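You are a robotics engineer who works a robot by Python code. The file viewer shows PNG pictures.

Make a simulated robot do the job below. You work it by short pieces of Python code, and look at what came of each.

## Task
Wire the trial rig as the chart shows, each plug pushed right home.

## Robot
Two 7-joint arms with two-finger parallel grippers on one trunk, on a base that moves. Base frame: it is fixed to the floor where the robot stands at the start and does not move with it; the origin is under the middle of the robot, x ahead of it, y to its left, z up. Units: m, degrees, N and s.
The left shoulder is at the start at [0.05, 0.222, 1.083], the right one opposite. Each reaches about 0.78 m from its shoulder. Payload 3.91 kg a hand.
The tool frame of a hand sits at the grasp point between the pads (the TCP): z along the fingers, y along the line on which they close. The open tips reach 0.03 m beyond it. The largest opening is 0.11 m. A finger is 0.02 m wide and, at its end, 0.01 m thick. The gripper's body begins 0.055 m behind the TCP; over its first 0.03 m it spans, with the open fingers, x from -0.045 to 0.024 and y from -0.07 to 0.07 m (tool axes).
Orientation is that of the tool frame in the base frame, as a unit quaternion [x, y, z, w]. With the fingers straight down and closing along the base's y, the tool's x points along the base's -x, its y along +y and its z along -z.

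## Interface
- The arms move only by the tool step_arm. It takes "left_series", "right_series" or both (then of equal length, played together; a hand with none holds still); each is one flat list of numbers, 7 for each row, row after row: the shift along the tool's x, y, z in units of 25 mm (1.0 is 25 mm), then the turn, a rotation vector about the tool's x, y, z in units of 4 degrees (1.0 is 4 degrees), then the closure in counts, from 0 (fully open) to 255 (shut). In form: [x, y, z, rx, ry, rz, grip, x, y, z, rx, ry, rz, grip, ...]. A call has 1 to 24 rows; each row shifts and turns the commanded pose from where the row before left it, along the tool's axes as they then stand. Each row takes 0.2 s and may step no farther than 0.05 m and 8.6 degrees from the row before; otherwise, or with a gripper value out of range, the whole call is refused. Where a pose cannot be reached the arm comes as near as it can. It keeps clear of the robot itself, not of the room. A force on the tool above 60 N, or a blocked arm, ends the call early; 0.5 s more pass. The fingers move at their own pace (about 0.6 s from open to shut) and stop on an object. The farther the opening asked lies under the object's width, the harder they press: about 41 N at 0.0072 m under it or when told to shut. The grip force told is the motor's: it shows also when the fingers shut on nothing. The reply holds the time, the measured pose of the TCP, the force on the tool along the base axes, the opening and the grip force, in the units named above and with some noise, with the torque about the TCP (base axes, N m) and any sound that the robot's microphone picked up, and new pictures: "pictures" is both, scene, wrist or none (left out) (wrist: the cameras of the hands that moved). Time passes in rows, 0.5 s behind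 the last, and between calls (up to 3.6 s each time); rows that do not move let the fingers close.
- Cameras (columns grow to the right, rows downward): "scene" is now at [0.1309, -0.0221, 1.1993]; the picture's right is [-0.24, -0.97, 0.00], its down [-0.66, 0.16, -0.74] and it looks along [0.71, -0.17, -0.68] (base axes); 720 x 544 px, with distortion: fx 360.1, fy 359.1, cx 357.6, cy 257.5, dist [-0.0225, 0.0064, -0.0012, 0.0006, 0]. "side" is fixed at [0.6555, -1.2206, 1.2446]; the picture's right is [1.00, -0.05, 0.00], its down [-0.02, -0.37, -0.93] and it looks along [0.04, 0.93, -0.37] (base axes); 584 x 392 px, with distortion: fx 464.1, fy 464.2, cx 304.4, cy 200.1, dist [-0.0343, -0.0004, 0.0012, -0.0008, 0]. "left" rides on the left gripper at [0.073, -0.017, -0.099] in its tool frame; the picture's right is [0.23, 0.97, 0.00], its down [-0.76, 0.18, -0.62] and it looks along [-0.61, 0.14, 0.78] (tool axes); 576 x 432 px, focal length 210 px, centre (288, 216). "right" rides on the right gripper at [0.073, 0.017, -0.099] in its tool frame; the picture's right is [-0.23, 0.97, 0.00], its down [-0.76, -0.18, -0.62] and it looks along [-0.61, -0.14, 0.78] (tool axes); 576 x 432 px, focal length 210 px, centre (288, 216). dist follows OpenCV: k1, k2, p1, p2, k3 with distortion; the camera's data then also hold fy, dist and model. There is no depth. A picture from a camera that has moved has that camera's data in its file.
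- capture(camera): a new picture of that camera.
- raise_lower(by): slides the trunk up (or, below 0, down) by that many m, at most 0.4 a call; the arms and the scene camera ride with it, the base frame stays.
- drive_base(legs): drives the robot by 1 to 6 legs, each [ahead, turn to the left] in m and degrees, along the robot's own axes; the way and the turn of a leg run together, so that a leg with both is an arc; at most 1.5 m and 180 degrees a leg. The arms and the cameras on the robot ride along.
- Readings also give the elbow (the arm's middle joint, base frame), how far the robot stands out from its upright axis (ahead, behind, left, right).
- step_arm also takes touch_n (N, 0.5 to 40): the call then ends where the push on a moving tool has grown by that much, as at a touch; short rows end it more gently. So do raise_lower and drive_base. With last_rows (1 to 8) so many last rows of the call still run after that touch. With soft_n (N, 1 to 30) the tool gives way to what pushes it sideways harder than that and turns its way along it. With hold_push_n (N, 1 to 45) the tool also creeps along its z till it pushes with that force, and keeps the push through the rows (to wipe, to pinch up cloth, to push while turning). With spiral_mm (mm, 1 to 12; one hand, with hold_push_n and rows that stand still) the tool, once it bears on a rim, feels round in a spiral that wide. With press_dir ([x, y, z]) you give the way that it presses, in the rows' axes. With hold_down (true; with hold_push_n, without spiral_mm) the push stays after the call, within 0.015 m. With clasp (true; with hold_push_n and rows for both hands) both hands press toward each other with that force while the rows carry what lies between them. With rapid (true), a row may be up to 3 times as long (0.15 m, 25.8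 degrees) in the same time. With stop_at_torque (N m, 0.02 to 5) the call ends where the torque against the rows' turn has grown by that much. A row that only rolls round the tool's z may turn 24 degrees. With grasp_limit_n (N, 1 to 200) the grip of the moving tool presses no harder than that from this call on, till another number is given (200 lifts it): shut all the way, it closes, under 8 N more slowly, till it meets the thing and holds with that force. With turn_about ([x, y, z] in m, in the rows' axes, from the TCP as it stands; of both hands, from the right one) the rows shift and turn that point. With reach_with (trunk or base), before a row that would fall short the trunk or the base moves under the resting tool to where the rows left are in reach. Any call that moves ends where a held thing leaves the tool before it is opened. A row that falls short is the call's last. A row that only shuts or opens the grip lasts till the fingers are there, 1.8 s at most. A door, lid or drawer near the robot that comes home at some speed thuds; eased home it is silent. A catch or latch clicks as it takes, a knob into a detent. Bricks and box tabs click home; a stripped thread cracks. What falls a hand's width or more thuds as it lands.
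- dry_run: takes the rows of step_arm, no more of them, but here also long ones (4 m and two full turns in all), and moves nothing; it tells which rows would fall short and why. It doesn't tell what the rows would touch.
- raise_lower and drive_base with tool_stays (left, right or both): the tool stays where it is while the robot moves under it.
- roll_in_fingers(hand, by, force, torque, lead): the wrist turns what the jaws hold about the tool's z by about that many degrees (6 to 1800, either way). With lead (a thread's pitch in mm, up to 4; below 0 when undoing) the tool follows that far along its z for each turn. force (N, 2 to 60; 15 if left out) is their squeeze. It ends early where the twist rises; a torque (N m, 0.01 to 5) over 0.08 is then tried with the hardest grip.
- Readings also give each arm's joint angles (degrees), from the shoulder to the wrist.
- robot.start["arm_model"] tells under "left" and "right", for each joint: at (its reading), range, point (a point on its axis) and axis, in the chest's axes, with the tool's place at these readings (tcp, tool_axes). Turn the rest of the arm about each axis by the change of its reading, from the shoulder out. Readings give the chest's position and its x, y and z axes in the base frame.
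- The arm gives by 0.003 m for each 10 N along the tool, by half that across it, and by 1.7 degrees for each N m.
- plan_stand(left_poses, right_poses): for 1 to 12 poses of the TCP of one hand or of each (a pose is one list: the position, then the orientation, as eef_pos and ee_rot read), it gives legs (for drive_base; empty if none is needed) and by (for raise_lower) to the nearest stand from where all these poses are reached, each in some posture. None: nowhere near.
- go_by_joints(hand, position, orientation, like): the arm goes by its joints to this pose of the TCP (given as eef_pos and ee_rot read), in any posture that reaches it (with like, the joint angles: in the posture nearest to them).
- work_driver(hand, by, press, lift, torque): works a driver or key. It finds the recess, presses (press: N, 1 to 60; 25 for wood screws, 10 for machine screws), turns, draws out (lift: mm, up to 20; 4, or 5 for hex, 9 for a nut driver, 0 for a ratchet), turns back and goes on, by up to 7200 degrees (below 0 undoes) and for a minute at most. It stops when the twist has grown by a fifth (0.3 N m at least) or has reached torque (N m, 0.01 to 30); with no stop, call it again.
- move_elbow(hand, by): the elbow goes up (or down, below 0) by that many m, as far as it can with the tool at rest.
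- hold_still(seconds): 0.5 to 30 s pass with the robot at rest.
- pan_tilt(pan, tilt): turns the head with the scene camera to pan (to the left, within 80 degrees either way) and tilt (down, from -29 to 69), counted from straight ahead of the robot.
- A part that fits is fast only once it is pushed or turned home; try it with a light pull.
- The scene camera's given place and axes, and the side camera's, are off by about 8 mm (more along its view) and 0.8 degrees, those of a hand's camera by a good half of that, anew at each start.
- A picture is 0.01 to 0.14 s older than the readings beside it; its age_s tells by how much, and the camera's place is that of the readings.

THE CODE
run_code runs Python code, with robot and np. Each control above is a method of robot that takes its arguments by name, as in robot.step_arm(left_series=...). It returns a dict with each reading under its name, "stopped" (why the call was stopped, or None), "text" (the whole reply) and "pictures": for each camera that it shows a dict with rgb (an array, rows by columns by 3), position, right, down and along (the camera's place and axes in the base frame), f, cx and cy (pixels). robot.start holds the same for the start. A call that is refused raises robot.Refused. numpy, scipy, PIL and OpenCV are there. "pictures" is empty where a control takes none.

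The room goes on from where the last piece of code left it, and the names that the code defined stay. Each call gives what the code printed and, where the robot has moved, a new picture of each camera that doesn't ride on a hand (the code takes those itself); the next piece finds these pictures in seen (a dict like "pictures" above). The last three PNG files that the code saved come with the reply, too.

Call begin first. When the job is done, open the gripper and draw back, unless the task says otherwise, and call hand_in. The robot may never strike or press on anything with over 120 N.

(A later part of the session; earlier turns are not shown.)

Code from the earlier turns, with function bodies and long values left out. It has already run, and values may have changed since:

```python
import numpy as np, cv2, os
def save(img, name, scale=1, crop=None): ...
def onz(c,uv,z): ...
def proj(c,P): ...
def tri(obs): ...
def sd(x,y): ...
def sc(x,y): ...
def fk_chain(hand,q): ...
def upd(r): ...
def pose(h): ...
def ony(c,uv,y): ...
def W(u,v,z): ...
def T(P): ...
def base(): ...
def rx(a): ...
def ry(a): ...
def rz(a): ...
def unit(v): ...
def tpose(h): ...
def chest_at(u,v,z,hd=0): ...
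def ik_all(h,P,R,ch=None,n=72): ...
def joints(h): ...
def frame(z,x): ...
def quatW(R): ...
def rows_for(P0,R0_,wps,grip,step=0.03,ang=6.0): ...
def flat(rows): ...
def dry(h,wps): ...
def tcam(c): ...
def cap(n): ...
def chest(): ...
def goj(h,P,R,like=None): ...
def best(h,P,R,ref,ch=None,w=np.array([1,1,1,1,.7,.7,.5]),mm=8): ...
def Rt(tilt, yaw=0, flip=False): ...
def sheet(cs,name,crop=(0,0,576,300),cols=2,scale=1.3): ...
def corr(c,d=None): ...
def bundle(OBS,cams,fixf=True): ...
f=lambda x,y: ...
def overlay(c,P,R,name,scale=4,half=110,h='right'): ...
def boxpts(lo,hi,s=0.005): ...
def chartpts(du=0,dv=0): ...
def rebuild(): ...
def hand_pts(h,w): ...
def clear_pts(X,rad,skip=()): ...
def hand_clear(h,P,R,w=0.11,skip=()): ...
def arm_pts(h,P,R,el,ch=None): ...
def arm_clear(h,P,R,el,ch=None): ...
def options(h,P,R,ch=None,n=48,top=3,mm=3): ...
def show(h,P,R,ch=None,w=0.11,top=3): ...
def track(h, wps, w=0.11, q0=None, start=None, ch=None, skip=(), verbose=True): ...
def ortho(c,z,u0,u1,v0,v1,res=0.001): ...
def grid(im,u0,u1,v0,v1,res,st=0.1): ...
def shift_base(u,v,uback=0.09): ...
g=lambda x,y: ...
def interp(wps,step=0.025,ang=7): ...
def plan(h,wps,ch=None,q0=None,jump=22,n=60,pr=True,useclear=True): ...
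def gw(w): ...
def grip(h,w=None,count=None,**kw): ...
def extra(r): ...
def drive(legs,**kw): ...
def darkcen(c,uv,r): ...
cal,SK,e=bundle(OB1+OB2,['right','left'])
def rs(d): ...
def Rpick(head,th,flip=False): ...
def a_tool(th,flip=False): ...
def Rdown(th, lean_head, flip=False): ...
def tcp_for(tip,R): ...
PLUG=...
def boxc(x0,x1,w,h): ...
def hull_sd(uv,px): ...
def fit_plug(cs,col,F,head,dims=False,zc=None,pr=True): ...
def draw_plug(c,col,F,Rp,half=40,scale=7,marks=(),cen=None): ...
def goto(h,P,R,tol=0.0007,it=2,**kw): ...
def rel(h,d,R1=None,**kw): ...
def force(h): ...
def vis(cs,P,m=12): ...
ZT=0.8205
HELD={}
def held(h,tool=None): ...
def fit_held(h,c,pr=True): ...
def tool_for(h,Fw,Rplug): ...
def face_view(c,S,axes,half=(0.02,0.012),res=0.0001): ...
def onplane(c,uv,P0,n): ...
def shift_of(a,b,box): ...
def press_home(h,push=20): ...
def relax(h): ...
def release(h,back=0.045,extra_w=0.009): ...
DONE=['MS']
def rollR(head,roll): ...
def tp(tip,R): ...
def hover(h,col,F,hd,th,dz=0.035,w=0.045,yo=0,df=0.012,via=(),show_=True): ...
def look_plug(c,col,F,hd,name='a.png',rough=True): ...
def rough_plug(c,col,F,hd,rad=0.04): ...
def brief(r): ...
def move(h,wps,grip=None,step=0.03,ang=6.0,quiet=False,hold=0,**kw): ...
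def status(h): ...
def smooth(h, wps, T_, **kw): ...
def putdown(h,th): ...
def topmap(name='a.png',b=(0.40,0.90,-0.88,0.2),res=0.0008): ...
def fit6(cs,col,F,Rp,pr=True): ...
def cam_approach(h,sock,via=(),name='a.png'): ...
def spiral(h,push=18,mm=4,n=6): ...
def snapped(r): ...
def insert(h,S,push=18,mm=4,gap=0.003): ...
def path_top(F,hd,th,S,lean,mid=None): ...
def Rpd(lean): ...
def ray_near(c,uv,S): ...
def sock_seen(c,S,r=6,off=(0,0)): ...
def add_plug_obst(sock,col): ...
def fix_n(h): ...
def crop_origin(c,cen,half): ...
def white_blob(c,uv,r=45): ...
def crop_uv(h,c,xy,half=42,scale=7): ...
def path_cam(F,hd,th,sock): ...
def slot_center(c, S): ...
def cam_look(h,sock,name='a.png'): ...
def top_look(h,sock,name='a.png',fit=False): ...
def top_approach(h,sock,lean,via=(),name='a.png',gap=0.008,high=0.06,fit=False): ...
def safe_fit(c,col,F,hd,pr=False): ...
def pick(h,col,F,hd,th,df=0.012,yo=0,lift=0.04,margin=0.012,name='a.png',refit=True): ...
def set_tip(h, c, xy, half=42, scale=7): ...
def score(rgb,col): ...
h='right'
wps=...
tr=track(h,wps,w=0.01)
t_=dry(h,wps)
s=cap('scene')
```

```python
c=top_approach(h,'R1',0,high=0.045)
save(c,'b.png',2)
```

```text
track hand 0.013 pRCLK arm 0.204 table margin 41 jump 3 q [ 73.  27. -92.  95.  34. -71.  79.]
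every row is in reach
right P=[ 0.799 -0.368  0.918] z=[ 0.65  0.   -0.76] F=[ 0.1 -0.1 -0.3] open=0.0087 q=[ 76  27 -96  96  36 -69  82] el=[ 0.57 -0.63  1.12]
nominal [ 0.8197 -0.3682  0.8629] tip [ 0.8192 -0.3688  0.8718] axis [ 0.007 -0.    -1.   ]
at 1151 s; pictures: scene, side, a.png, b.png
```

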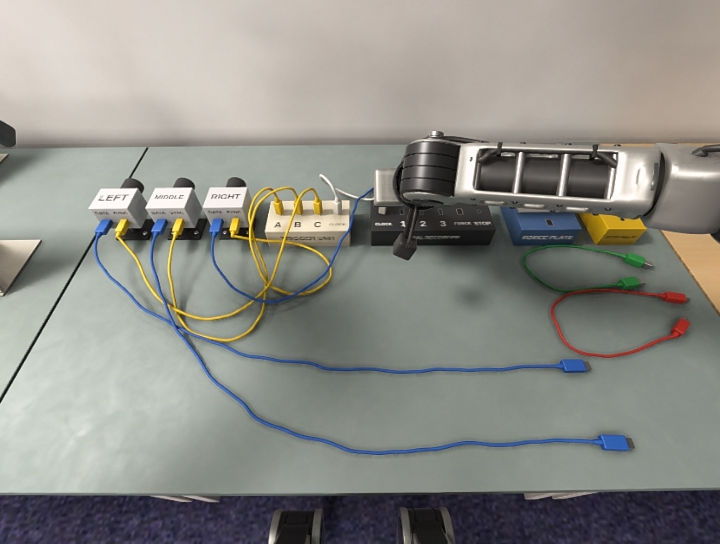

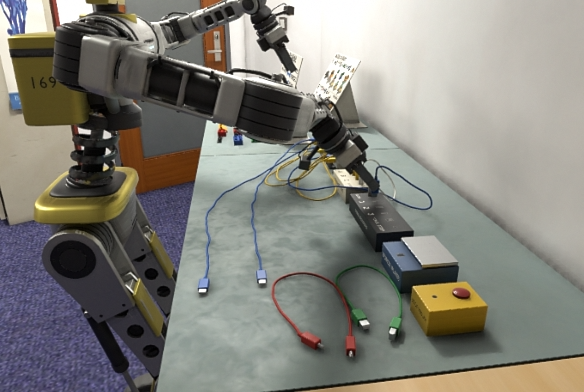

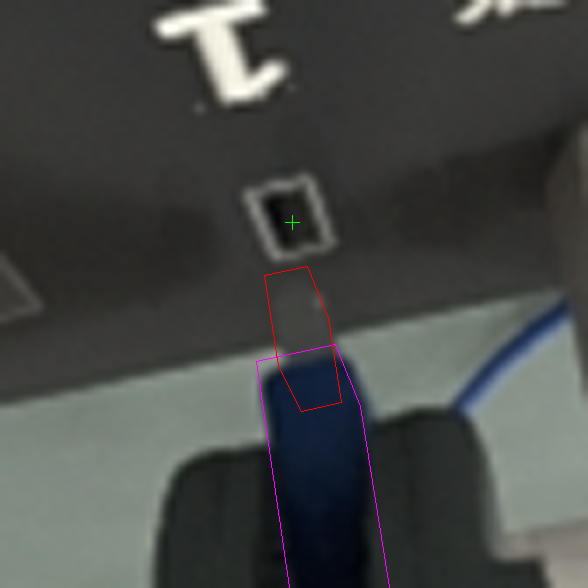

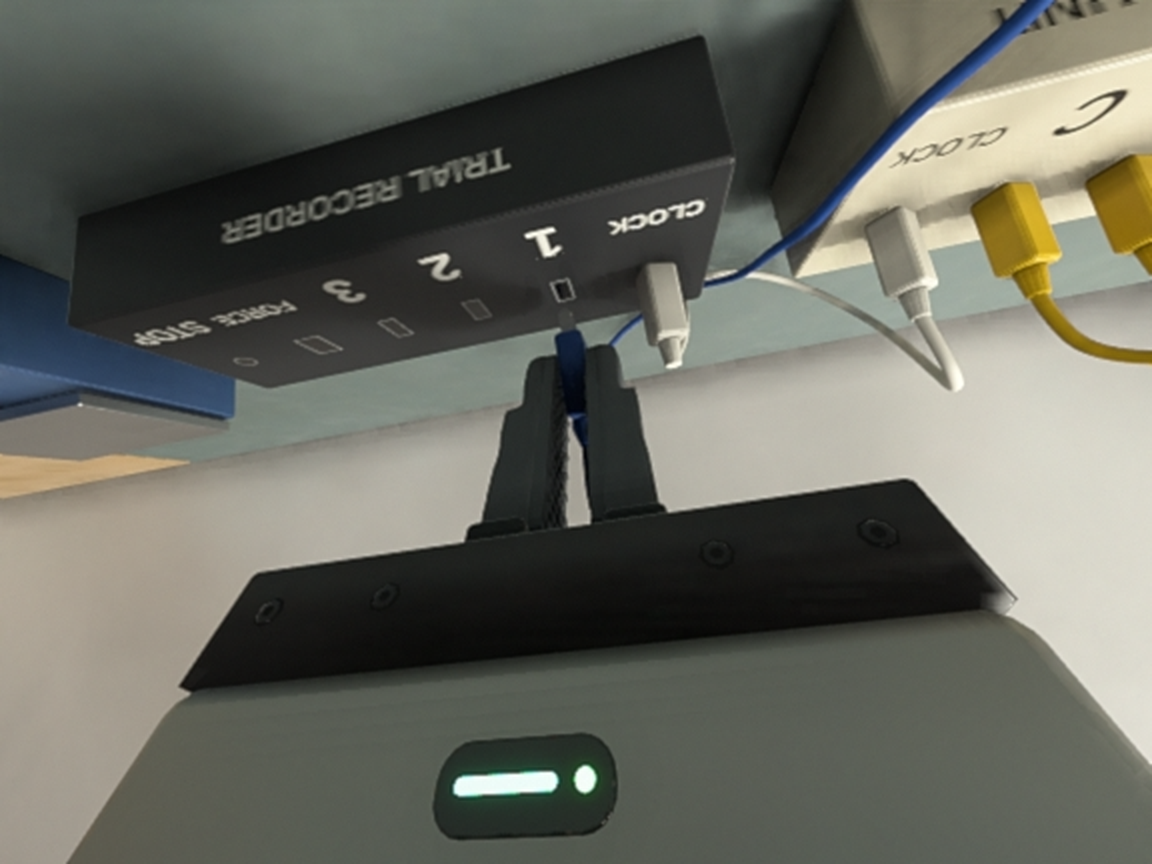

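```python
def tip_xy(h,c,half=42,scale=7):
    Fw,Rw=held(h,c['tool']);return (proj(corr(c),Fw+Rw[:,0]*PLUG[HELD[h]['col']]['tl'])[0]-crop_origin(c,Fw+Rw[:,0]*0.01,half))*scale
t=tip_xy(h,c);print(t)
S=ray_near(c,crop_uv(h,c,(290,218)),SK['R1']);print(S)
set_tip(h,c,t+[8,6])
r=insert(h,S,push=18,mm=4)
print(snapped(r))
c=top_look(h,'R1')
```

```text
[297.7261 297.8334]
[ 0.8194 -0.3683  0.8624]
tip moved [-0.   0.7  0.9] in tool [ 0.0075 -0.0002  0.0398]
spiral ('stopped in row 6 (right hand): it sank and bears again, or is held from two sides', ['the right tool went since the first touch: [-0.0012, -0.0001, -0.0073]', 'heard: snap']) | face [ 0.8205 -0.3667  0.8642] F [-3.  -0.8  2.7] open 0.0087
  body face short of the socket face by 1.7 mm
True
nominal [ 0.8197 -0.3682  0.8629] tip [ 0.821  -0.3667  0.8542] axis [ 0.052 -0.001 -0.999]
at 1156 s; pictures: scene, side, a.png
```

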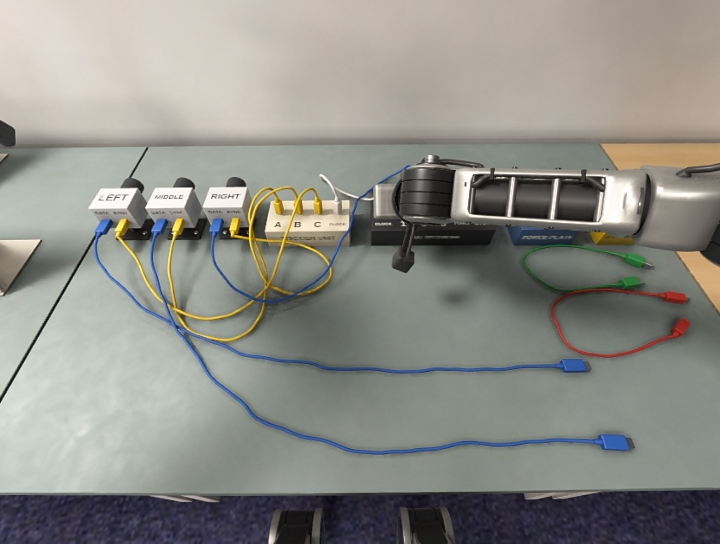

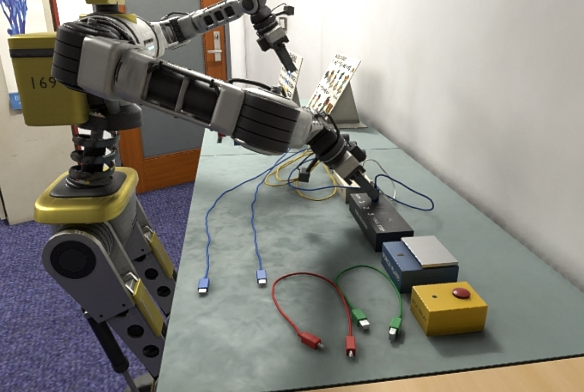

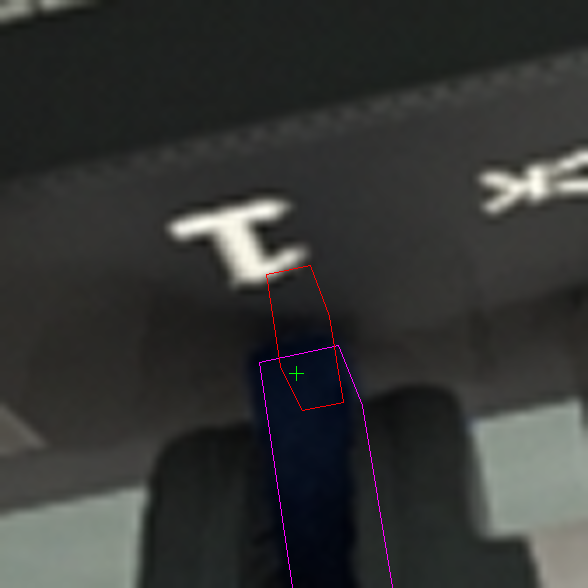

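```python
release(h,extra_w=0.008)
DONE.append('R1');add_plug_obst('R1','blue')
c=cap(h);save(c,'a.png',2)
P,R=tpose(h);move(h,[(P-0.04*R[:,2]+[0,-0.02,0.02],None)],step=0.015)
s=topmap('b.png')
```

```text
grip right 0.0157 0.1 [-0.1 -0.1  0.4]
right P=[ 0.741 -0.39   0.982] z=[ 0.68  0.   -0.73] F=[-1.   0.  -0.6] open=0.0157 q=[ 80  36 -92 117  36 -81  86] el=[ 0.55 -0.67  1.14]
at 1162 s; pictures: scene, side, a.png, b.png
```

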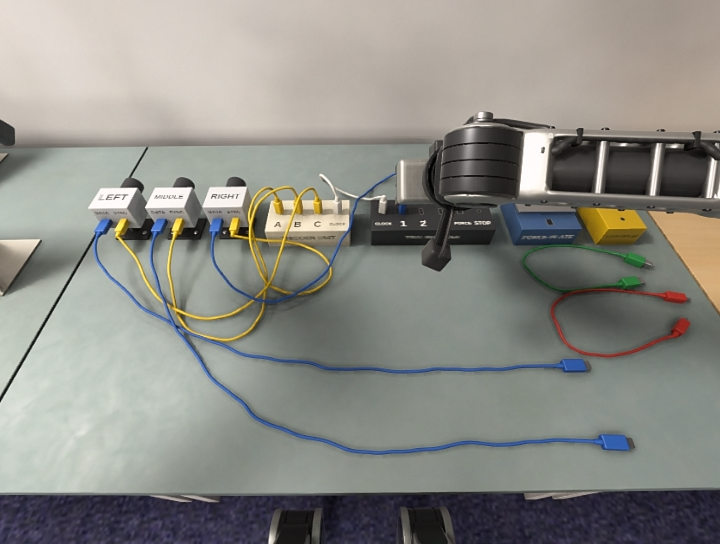

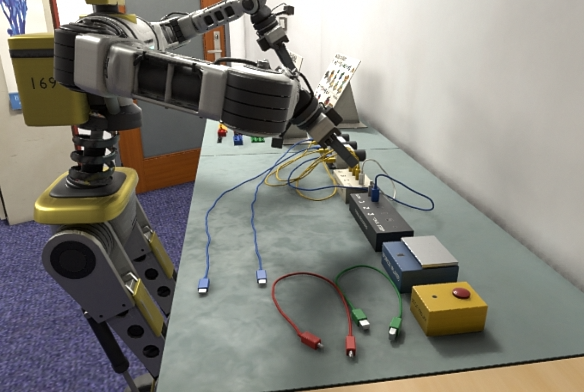

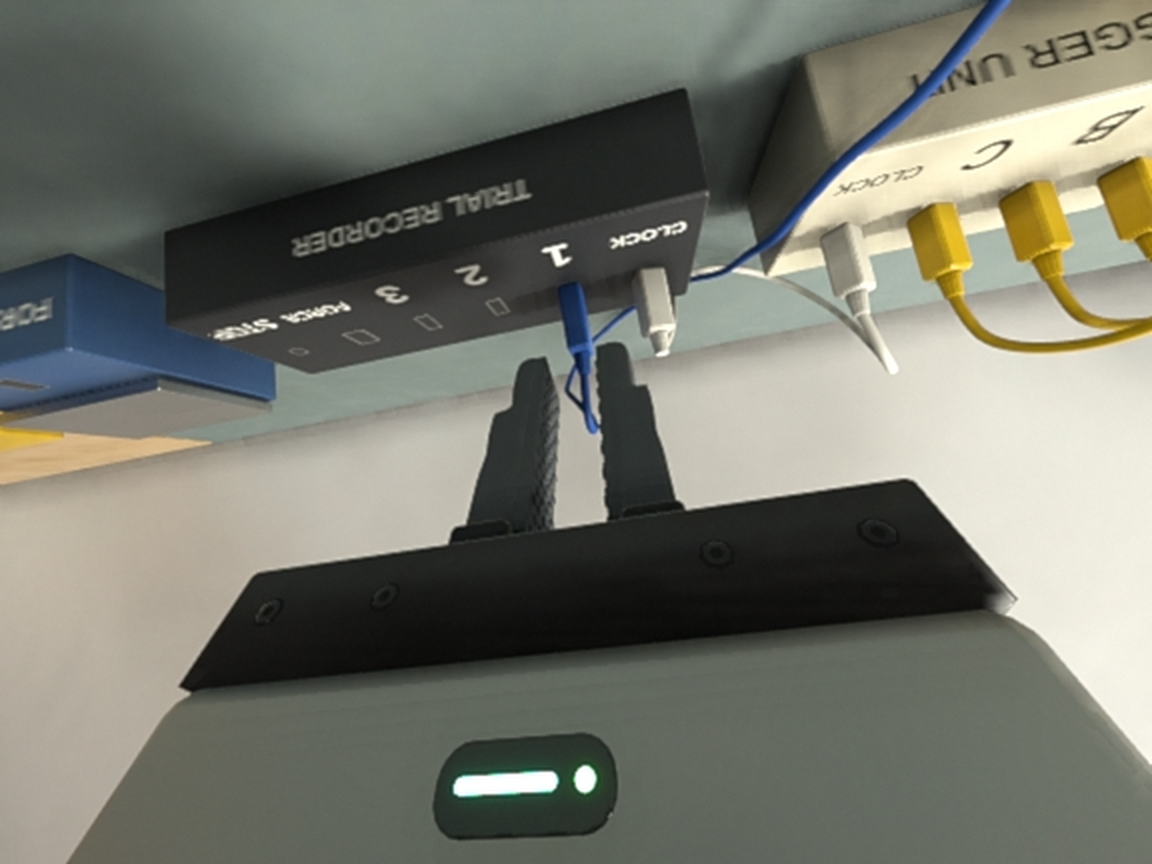

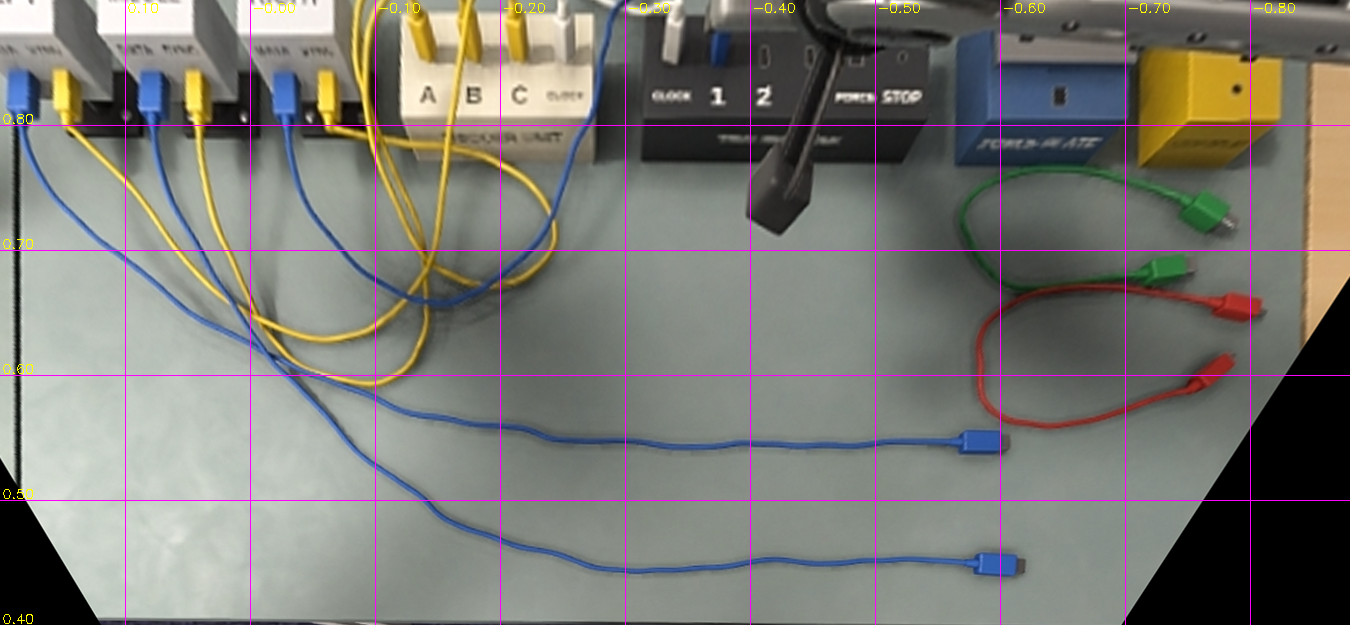

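```python
F,hd=rough_plug(s,'blue',[0.548,-0.60,0.8245],-90);print(F,hd)
via=[(np.array([0.68,-0.48,1.02]),Rt(0,-170)),(np.array([0.60,-0.56,0.98]),Rt(20,-100))]
c=hover(h,'blue',F,hd,50,dz=0.035,w=0.036,via=via)
F,hd=look_plug(c,'blue',F,hd,'a.png');save(c,'b.png',2)
```

```text
[ 0.5471 -0.5982  0.8245] -88.17016083913398
  track hand 0.035 table arm 0.146 table margin 0 jump 10 q [  83.   35. -123.  122.   66. -113.    4.]
right P=[ 0.548 -0.561  0.879] z=[ 0.03 -0.77 -0.64] F=[0.4 0.7 0.4] open=0.0357 q=[  84   33 -126  121   66 -111    4] el=[ 0.55 -0.66  1.15]
plug blue [ 0.5483 -0.6025  0.8245] head -90.9 rms 0.099
at 1168 s; pictures: scene, side, a.png, b.png
```

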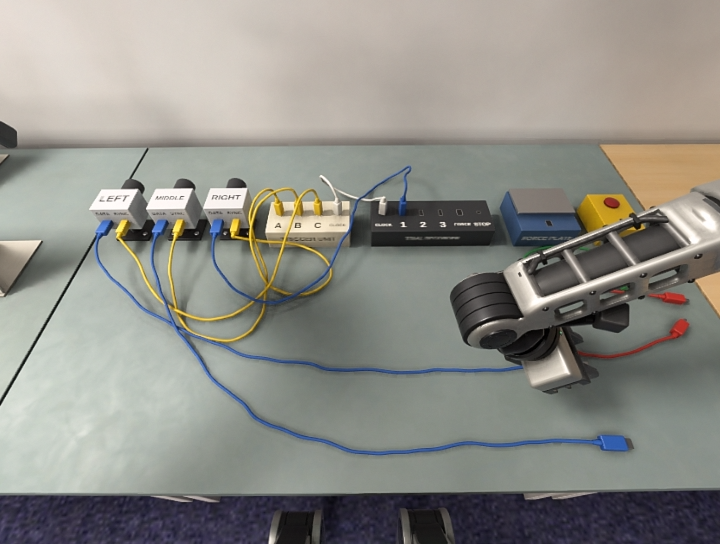

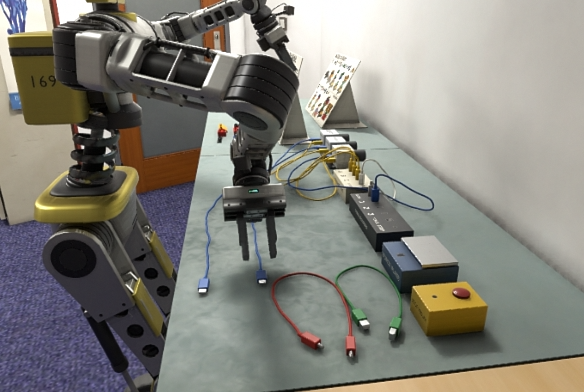

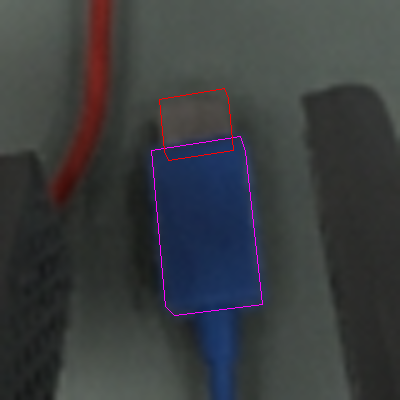

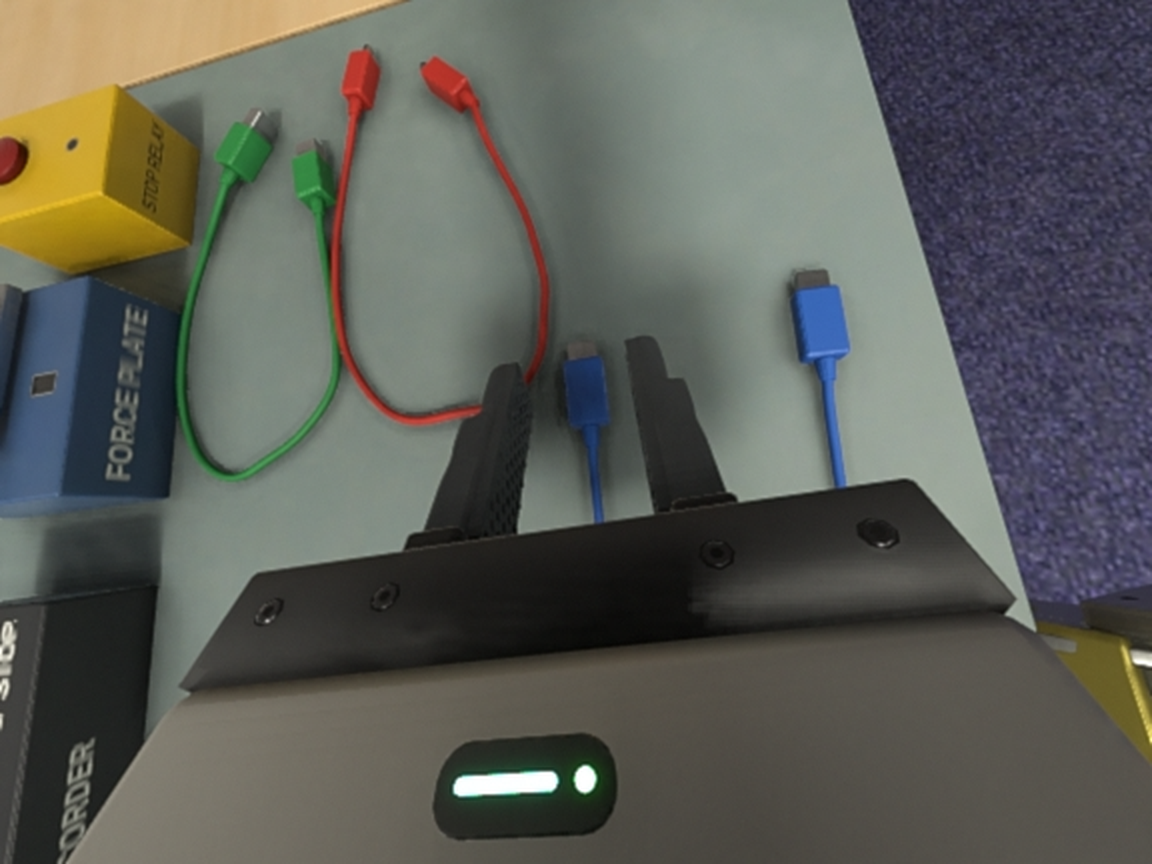

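```python
pick(h,'blue',F,hd,50,margin=0.009,lift=0.04)
fix_n(h)
wps=[tool_for(h,[0.56,-0.575,0.94],rz(-90)@ry(25)),tool_for(h,[0.68,-0.555,0.99],rz(-85)@ry(45)),tool_for(h,[0.78,-0.545,0.98],rz(-80)@ry(55))]
tr=track(h,wps,w=0.016);t_=dry(h,wps);print(t_)
assert tr and t_.startswith('every') and tr[0][0]>0.01
move(h,wps[:2],step=0.015,ang=5,hold=2)
s=topmap('b.png')
```

```text
! stopped in row 7 (right hand): touch []
  touch at 0.8198 [0.1 0.5 0.7]
plug blue [ 0.5497 -0.6025  0.8245] head -90.8 rms 0.093 
grip right 0.0161 40.9 [ 0.2  0.2 -0.8]
held shift along,side (mm) [1.2 1. ] rms 0.068
  in tool [ 0.0049 -0.001   0.0427]
  n fix mm 0.5
  track hand 0.057 table arm 0.182 table margin 7 jump 6 q [ 108.   41. -114.   76.  111.  -80.  -70.]
every row is in reach
right P=[ 0.68  -0.547  1.032] z=[ 0.01 -0.08 -1.  ] F=[-0.1 -0.5 -0.5] open=0.0161 q=[ 106   55 -103  107   95  -91  -44] el=[ 0.48 -0.75  1.23]
at 1179 s; pictures: scene, side, a.png, b.png
```

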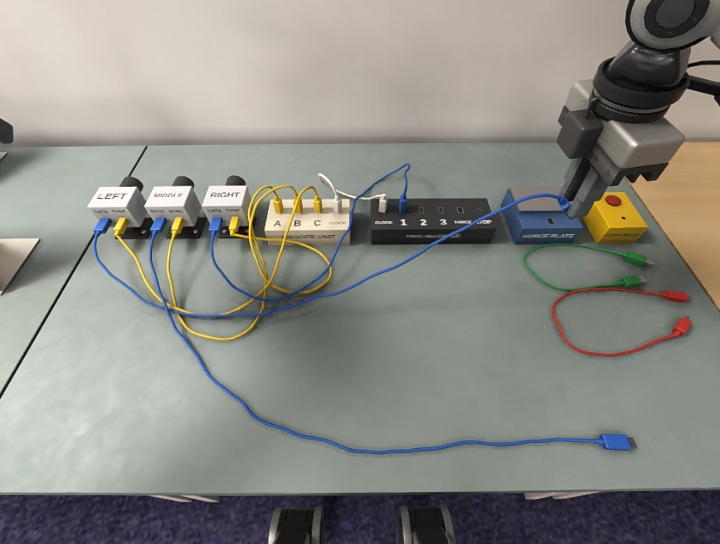

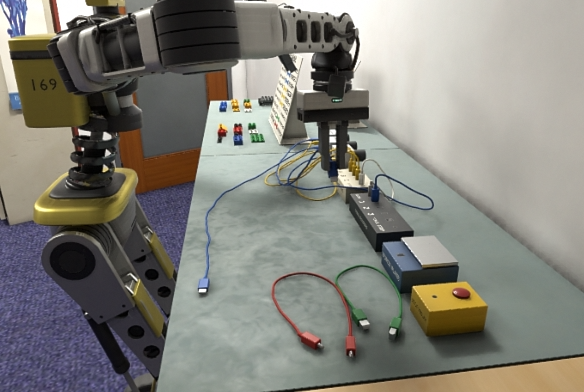

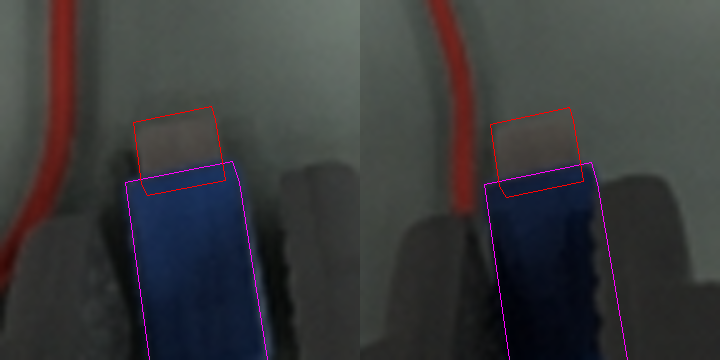

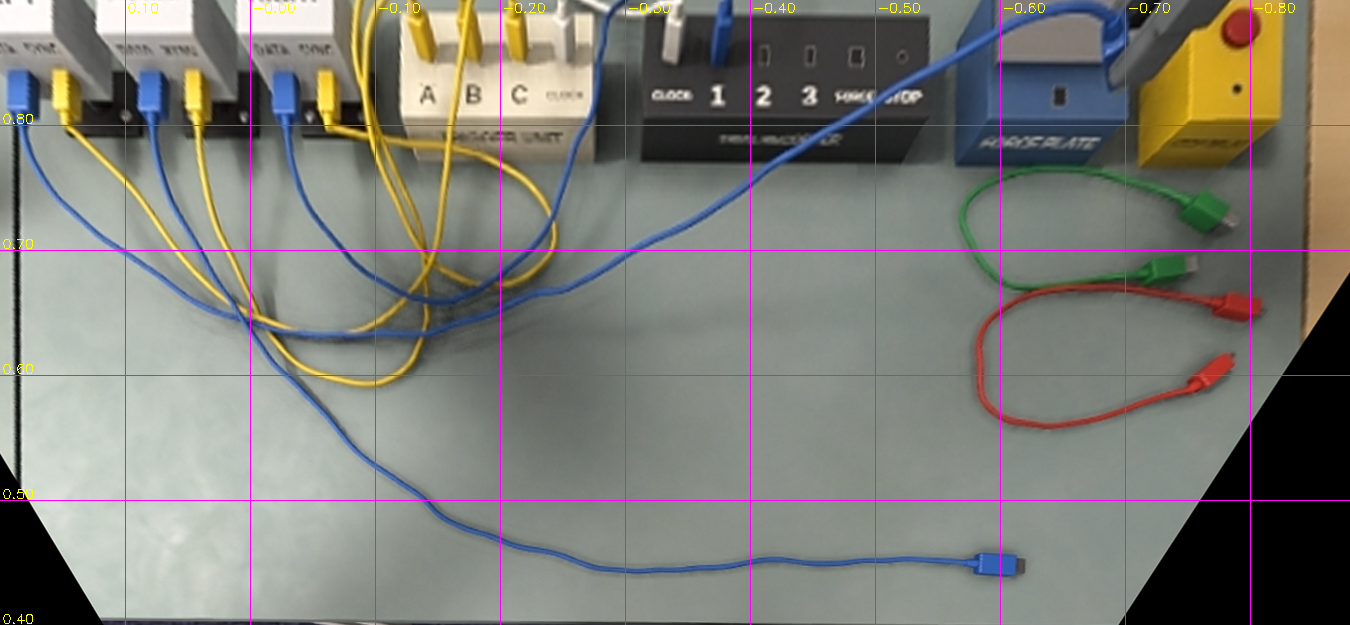

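```python
move(h,[tool_for(h,[0.80,-0.585,0.98],rz(-80)@ry(45))],step=0.012,ang=4,touch_n=5.5,hold=1)
s1=cap('scene');save(s1,'c.png',1.5)
via=[tool_for(h,[0.78,-0.50,0.96],rz(-90)@ry(75))]
c=top_approach(h,'R2',90,via=via,high=0.05)
print(hand_clear(h,*tool_for(h,SK['R2'],Rpd(90)),0.024,('rec',)))
s=topmap('b.png')
```

```text
right P=[ 0.795 -0.578  1.023] z=[ 0.01 -0.09 -1.  ] F=[ 0.1  0.5 -0.5] open=0.0161 q=[ 101   40 -103   72   95  -89  -69] el=[ 0.54 -0.69  1.22]
  track hand 0.024 rec arm 0.204 table margin 28 jump 4 q [ 78.  32. -92.  57. 126. -64. -78.]
every row is in reach
right P=[ 0.814 -0.426  0.917] z=[-0.    0.64 -0.77] F=[-1.1 -0.6 -0.9] open=0.0159 q=[ 75  32 -87  58 122 -65 -77] el=[ 0.55 -0.66  1.12]
nominal [ 0.8195 -0.402   0.8628] tip [ 0.8152 -0.4019  0.8711] axis [-0.002  0.001 -1.   ]
(0.027083596340670736, 'pR1')
at 1189 s; pictures: scene, side, c.png, a.png, b.png
```

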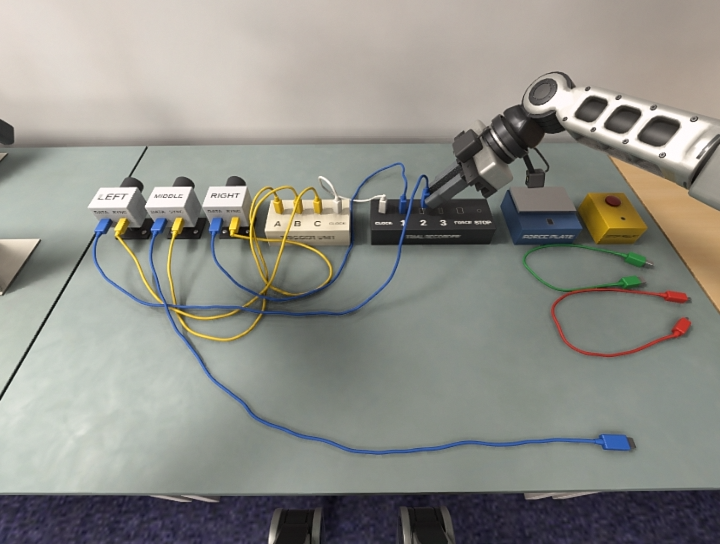

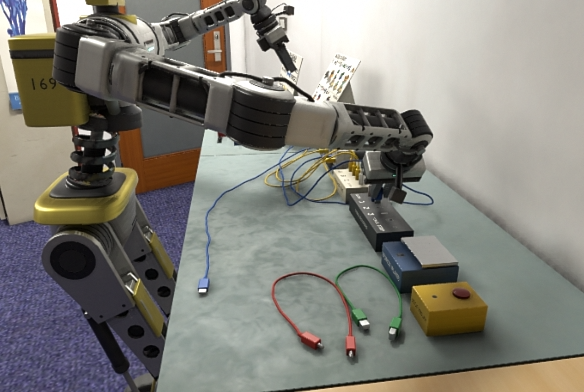

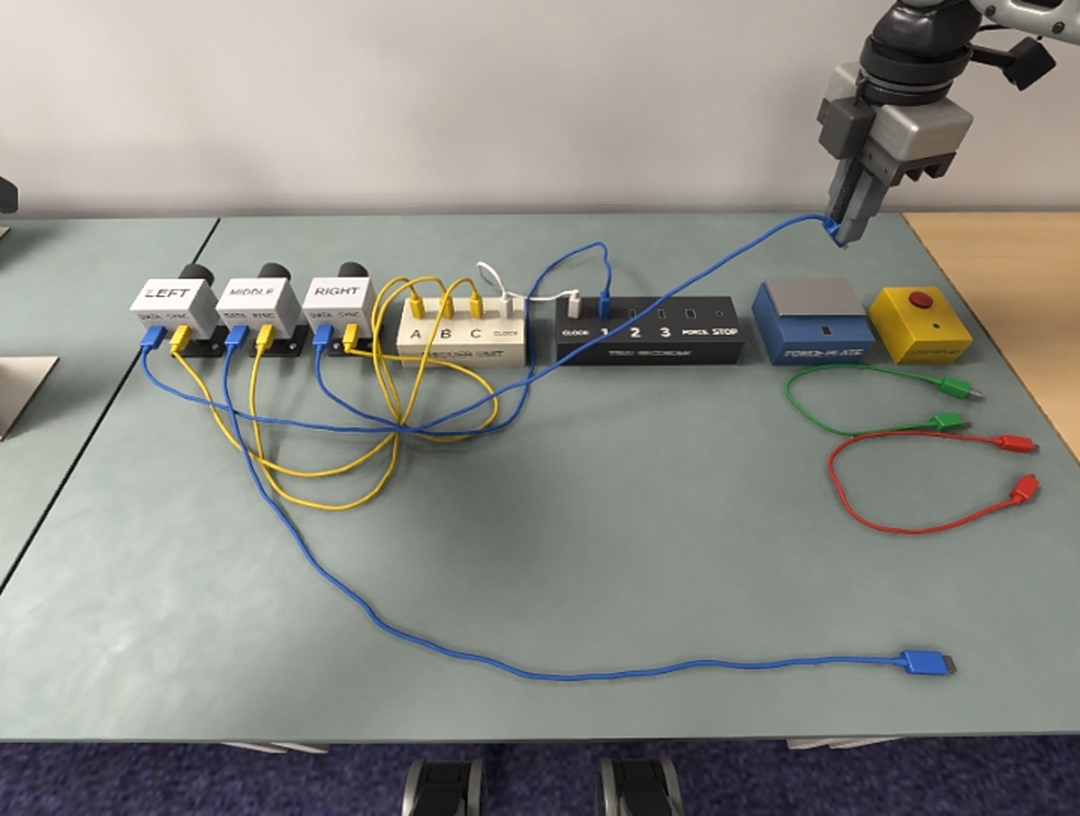

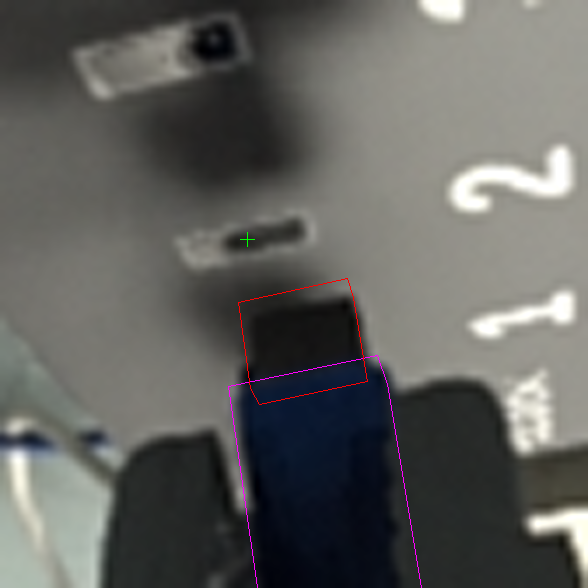

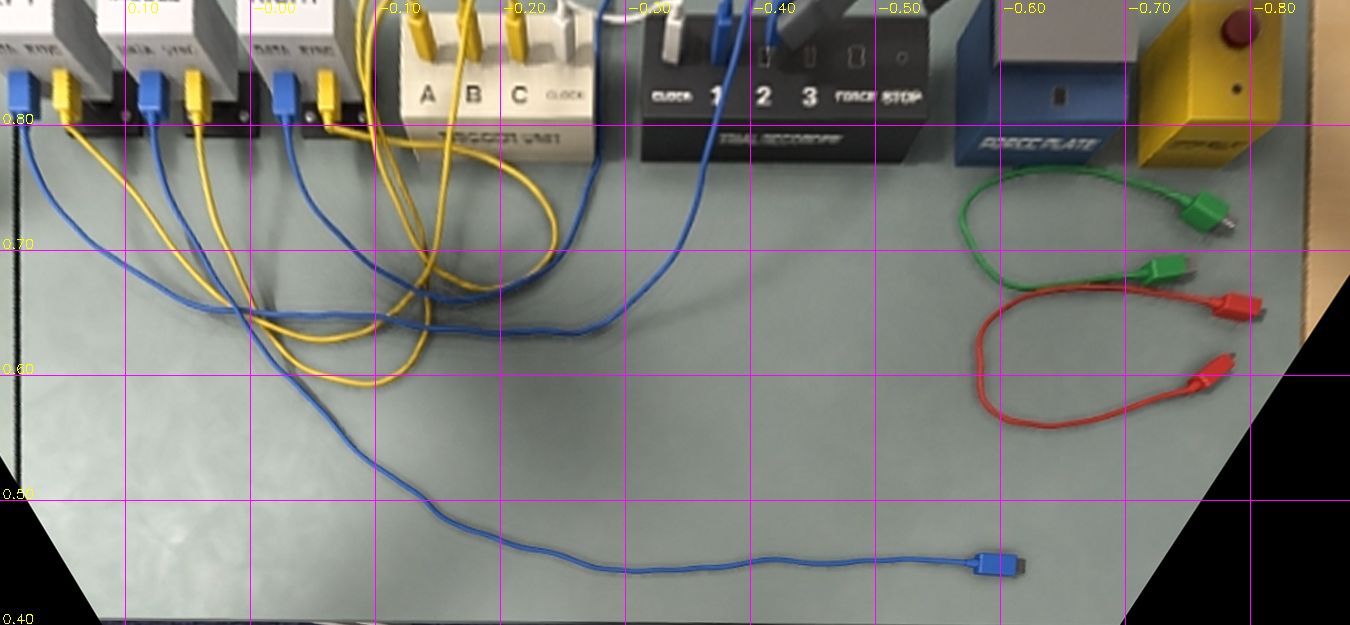

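```python
t=tip_xy(h,c);print(t)
S=ray_near(c,crop_uv(h,c,(247,240)),SK['R2']);print(S)
set_tip(h,c,t+[7,13])
Fw,Rw=held(h,c['tool']);tip=Fw+Rw[:,0]*0.01
rel(h,S+[0,0,0.004]-tip,step=0.003,hold=2)
c=top_look(h,'R2')
```

```text
[296.3376 299.9296]
[ 0.8195 -0.402   0.8629]
tip moved [-0.5 -0.   1.7] in tool [ 0.0037 -0.0005  0.0418]
nominal [ 0.8195 -0.402   0.8628] tip [ 0.8201 -0.4026  0.8681] axis [-0.001 -0.001 -1.   ]
at 1190 s; pictures: scene, side, a.png
```

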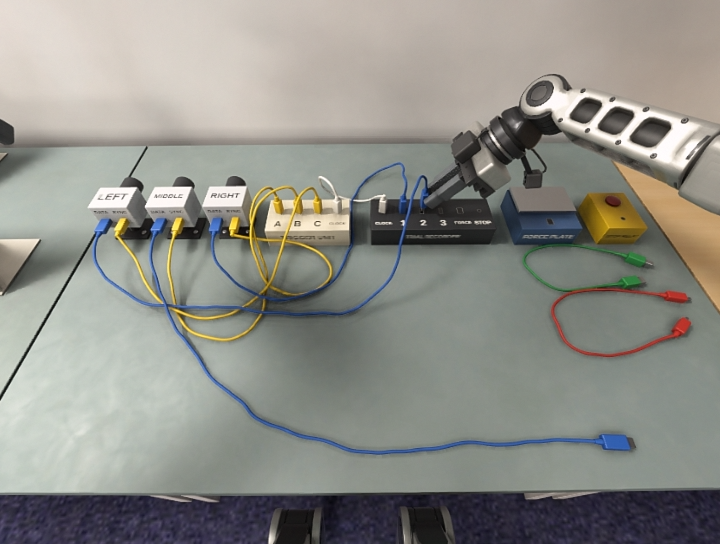

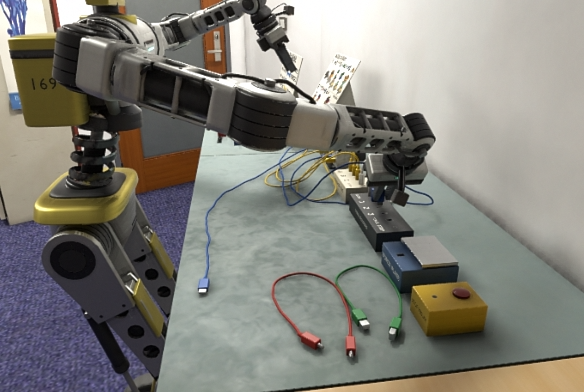

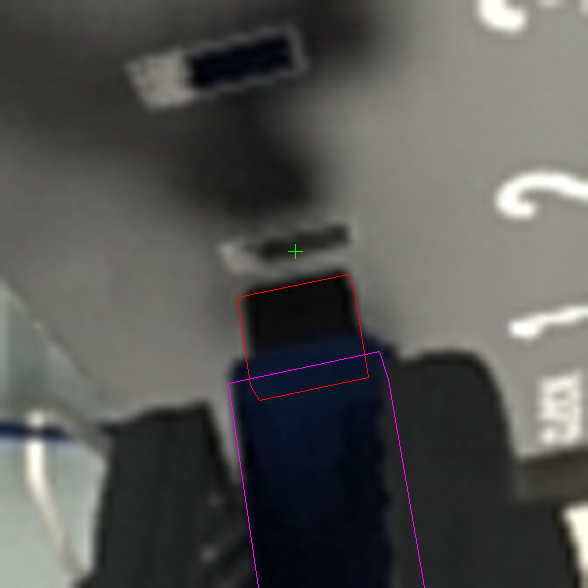

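```python
S=ray_near(c,crop_uv(h,c,(290,248)),SK['R2']);print(S)
r=insert(h,S,push=18,mm=4)
print(snapped(r))
c=top_look(h,'R2')
```

```text
[ 0.82   -0.4023  0.8624]
spiral ('stopped in row 6 (right hand): it sank and bears again, or is held from two sides', ['the right tool went since the first touch: [-0.0008, -0.0021, -0.0059]', 'heard: snap']) | face [ 0.8197 -0.4022  0.8645] F [-1.1 -0.9  2.4] open 0.0159
  body face short of the socket face by 2.1 mm
True
nominal [ 0.8195 -0.402   0.8628] tip [ 0.8197 -0.4019  0.8545] axis [ 0.003  0.036 -0.999]
at 1202 s; pictures: scene, side, a.png
```

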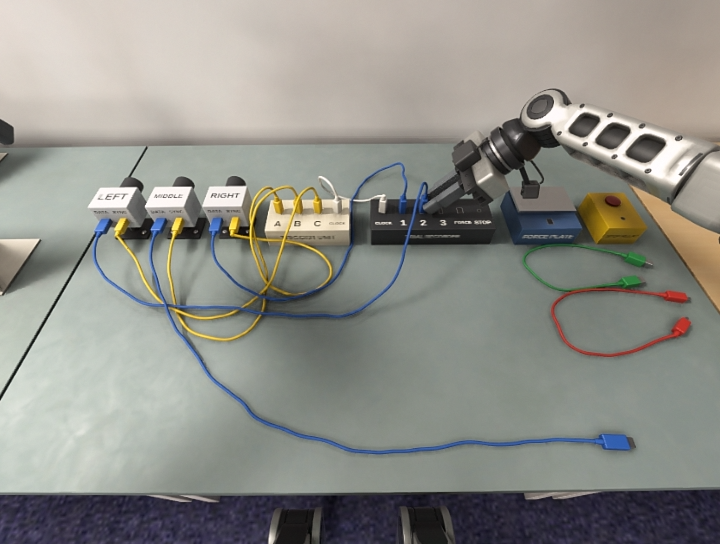

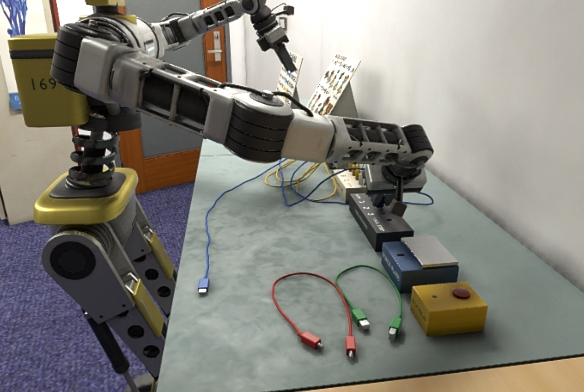

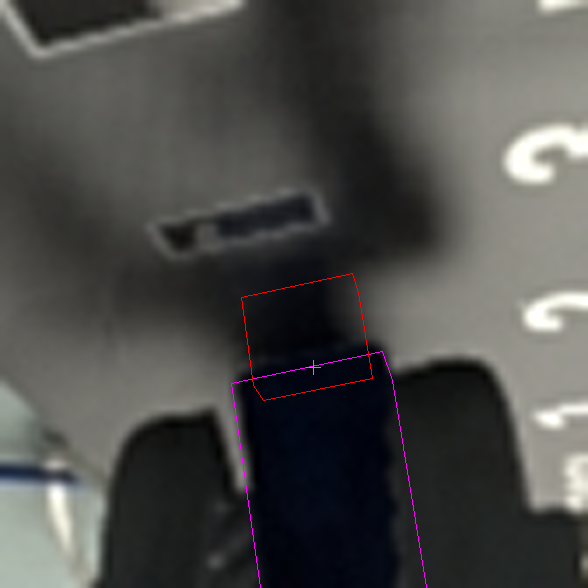

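```python
release(h,extra_w=0.008)
DONE.append('R2');add_plug_obst('R2','blue')
c=cap(h);save(c,'a.png',2)
P,R=tpose(h);move(h,[(P-0.05*R[:,2]+[-0.01,-0.01,0.02],None)],step=0.015)
s=topmap('b.png')
F,hd=rough_plug(s,'blue',[0.449,-0.615,0.8245],-92);print(F,hd)
via=[(np.array([0.66,-0.56,1.02]),Rt(0,-92)),(np.array([0.52,-0.58,0.95]),Rt(30,-92))]
for th in (50,45):
    tip=F-0.012*rz(hd)[:,0];tip[2]=ZT+0.008
    wps=via+[tp(tip+[0,0,0.035],Rt(th,hd)),tp(tip,Rt(th,hd))]
    track(h,wps,w=0.03);print(dry(h,wps))
```

```text
grip right 0.024 0.0 [ 0.9  0.8 -0.5]
right P=[ 0.808 -0.5    0.989] z=[ 0.02  0.67 -0.74] F=[ 0.1  0.5 -0.6] open=0.024 q=[ 78  43 -80  62 122 -75 -77] el=[ 0.53 -0.7   1.15]
[ 0.4479 -0.6105  0.8245] -92.90291424162191
  track hand 0.000 table arm 0.111 table margin 0 jump 13 q [  71.   37. -128.  130.   61. -113.   22.]
every row is in reach
  track hand 0.001 table arm 0.126 table margin 0 jump 13 q [  69.   43. -124.  134.   56. -113.   17.]
every row is in reach
at 1208 s; pictures: scene, side, a.png, b.png
```

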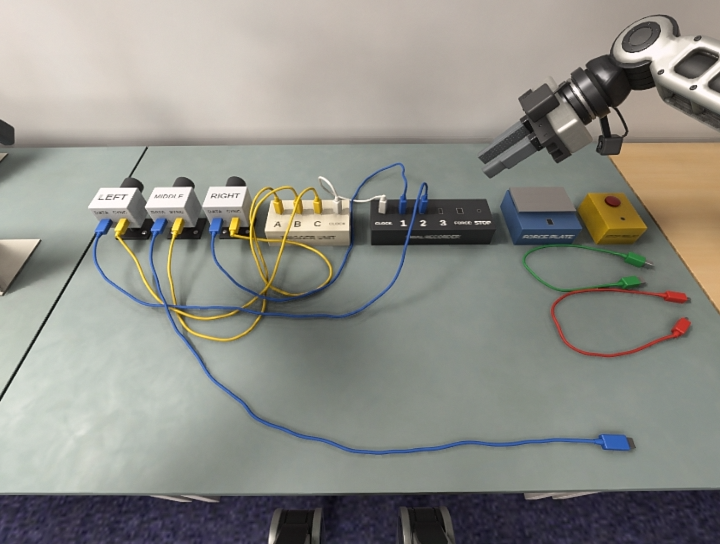

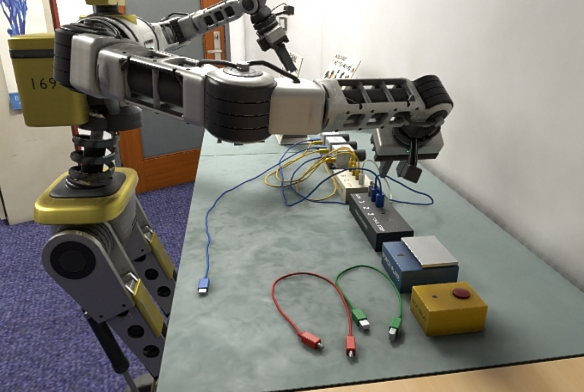

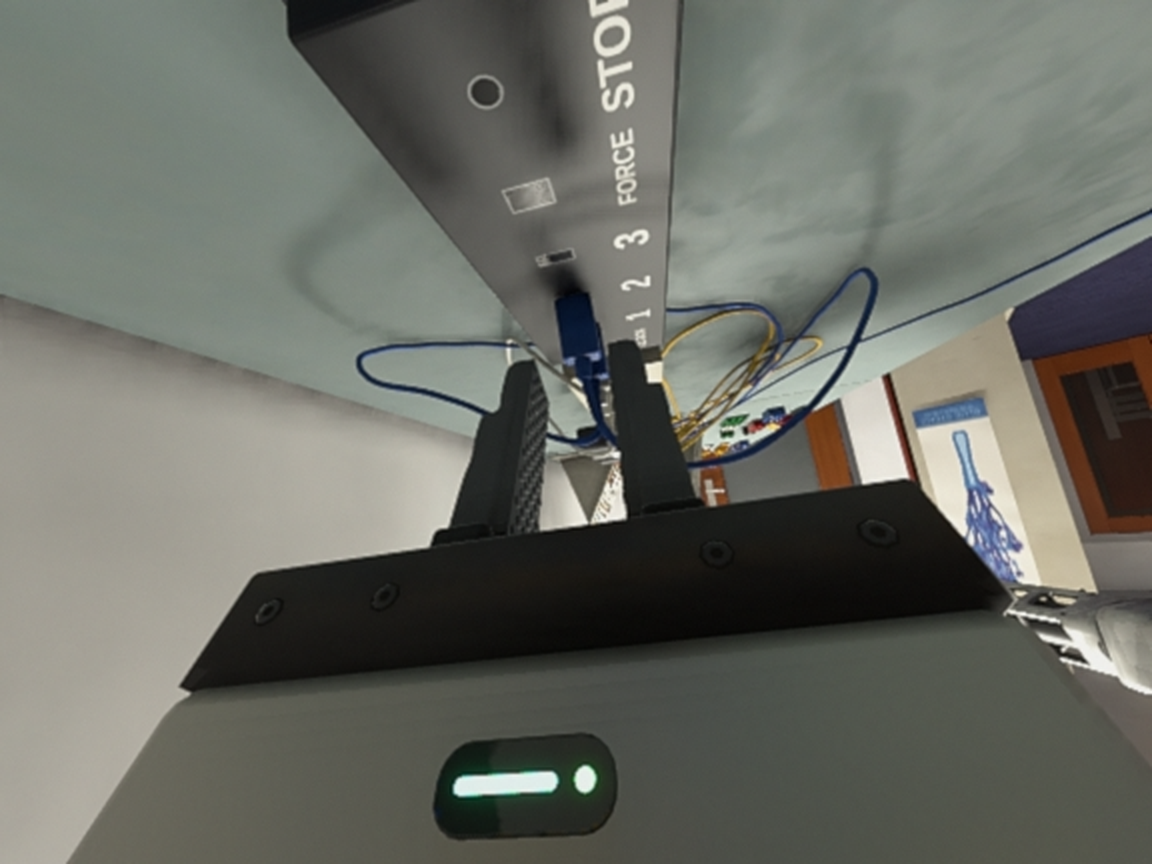

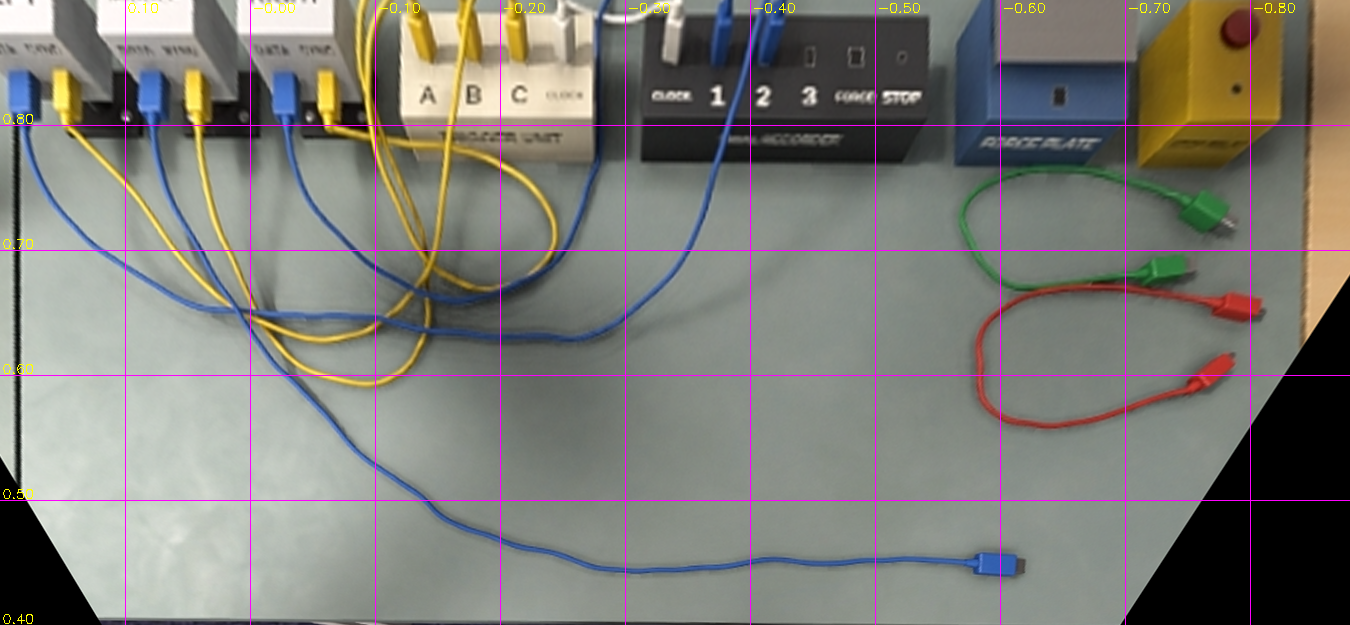

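```python
c=hover(h,'blue',F,hd,50,dz=0.035,w=0.036,via=via)
F,hd=look_plug(c,'blue',F,hd,'b.png')
pick(h,'blue',F,hd,50,margin=0.012,lift=0.03)
fix_n(h)
```

```text
track hand 0.035 table arm 0.146 table margin 0 jump 13 q [  78.   38. -128.  136.   67. -115.   24.]
right P=[ 0.45  -0.575  0.884] z=[-0.04 -0.76 -0.64] F=[ 0.   0.1 -0.2] open=0.0357 q=[  82   35 -132  137   70 -111   26] el=[ 0.54 -0.67  1.14]
plug blue [ 0.4505 -0.6158  0.8245] head -93.6 rms 0.091 
  ! stopped in row 7 (right hand): touch []
  touch at 0.8196 [ 1.  -1.   0.9]
plug blue [ 0.4513 -0.6155  0.8245] head -94.2 rms 0.107 
grip right 0.0156 40.3 [ 0.8  0.9 -0.3]
held shift along,side (mm) [2.6 0. ] rms 0.08
  in tool [ 0.005  -0.      0.0449]
  n fix mm -1.0
at 1219 s; pictures: scene, side, b.png, a.png
```

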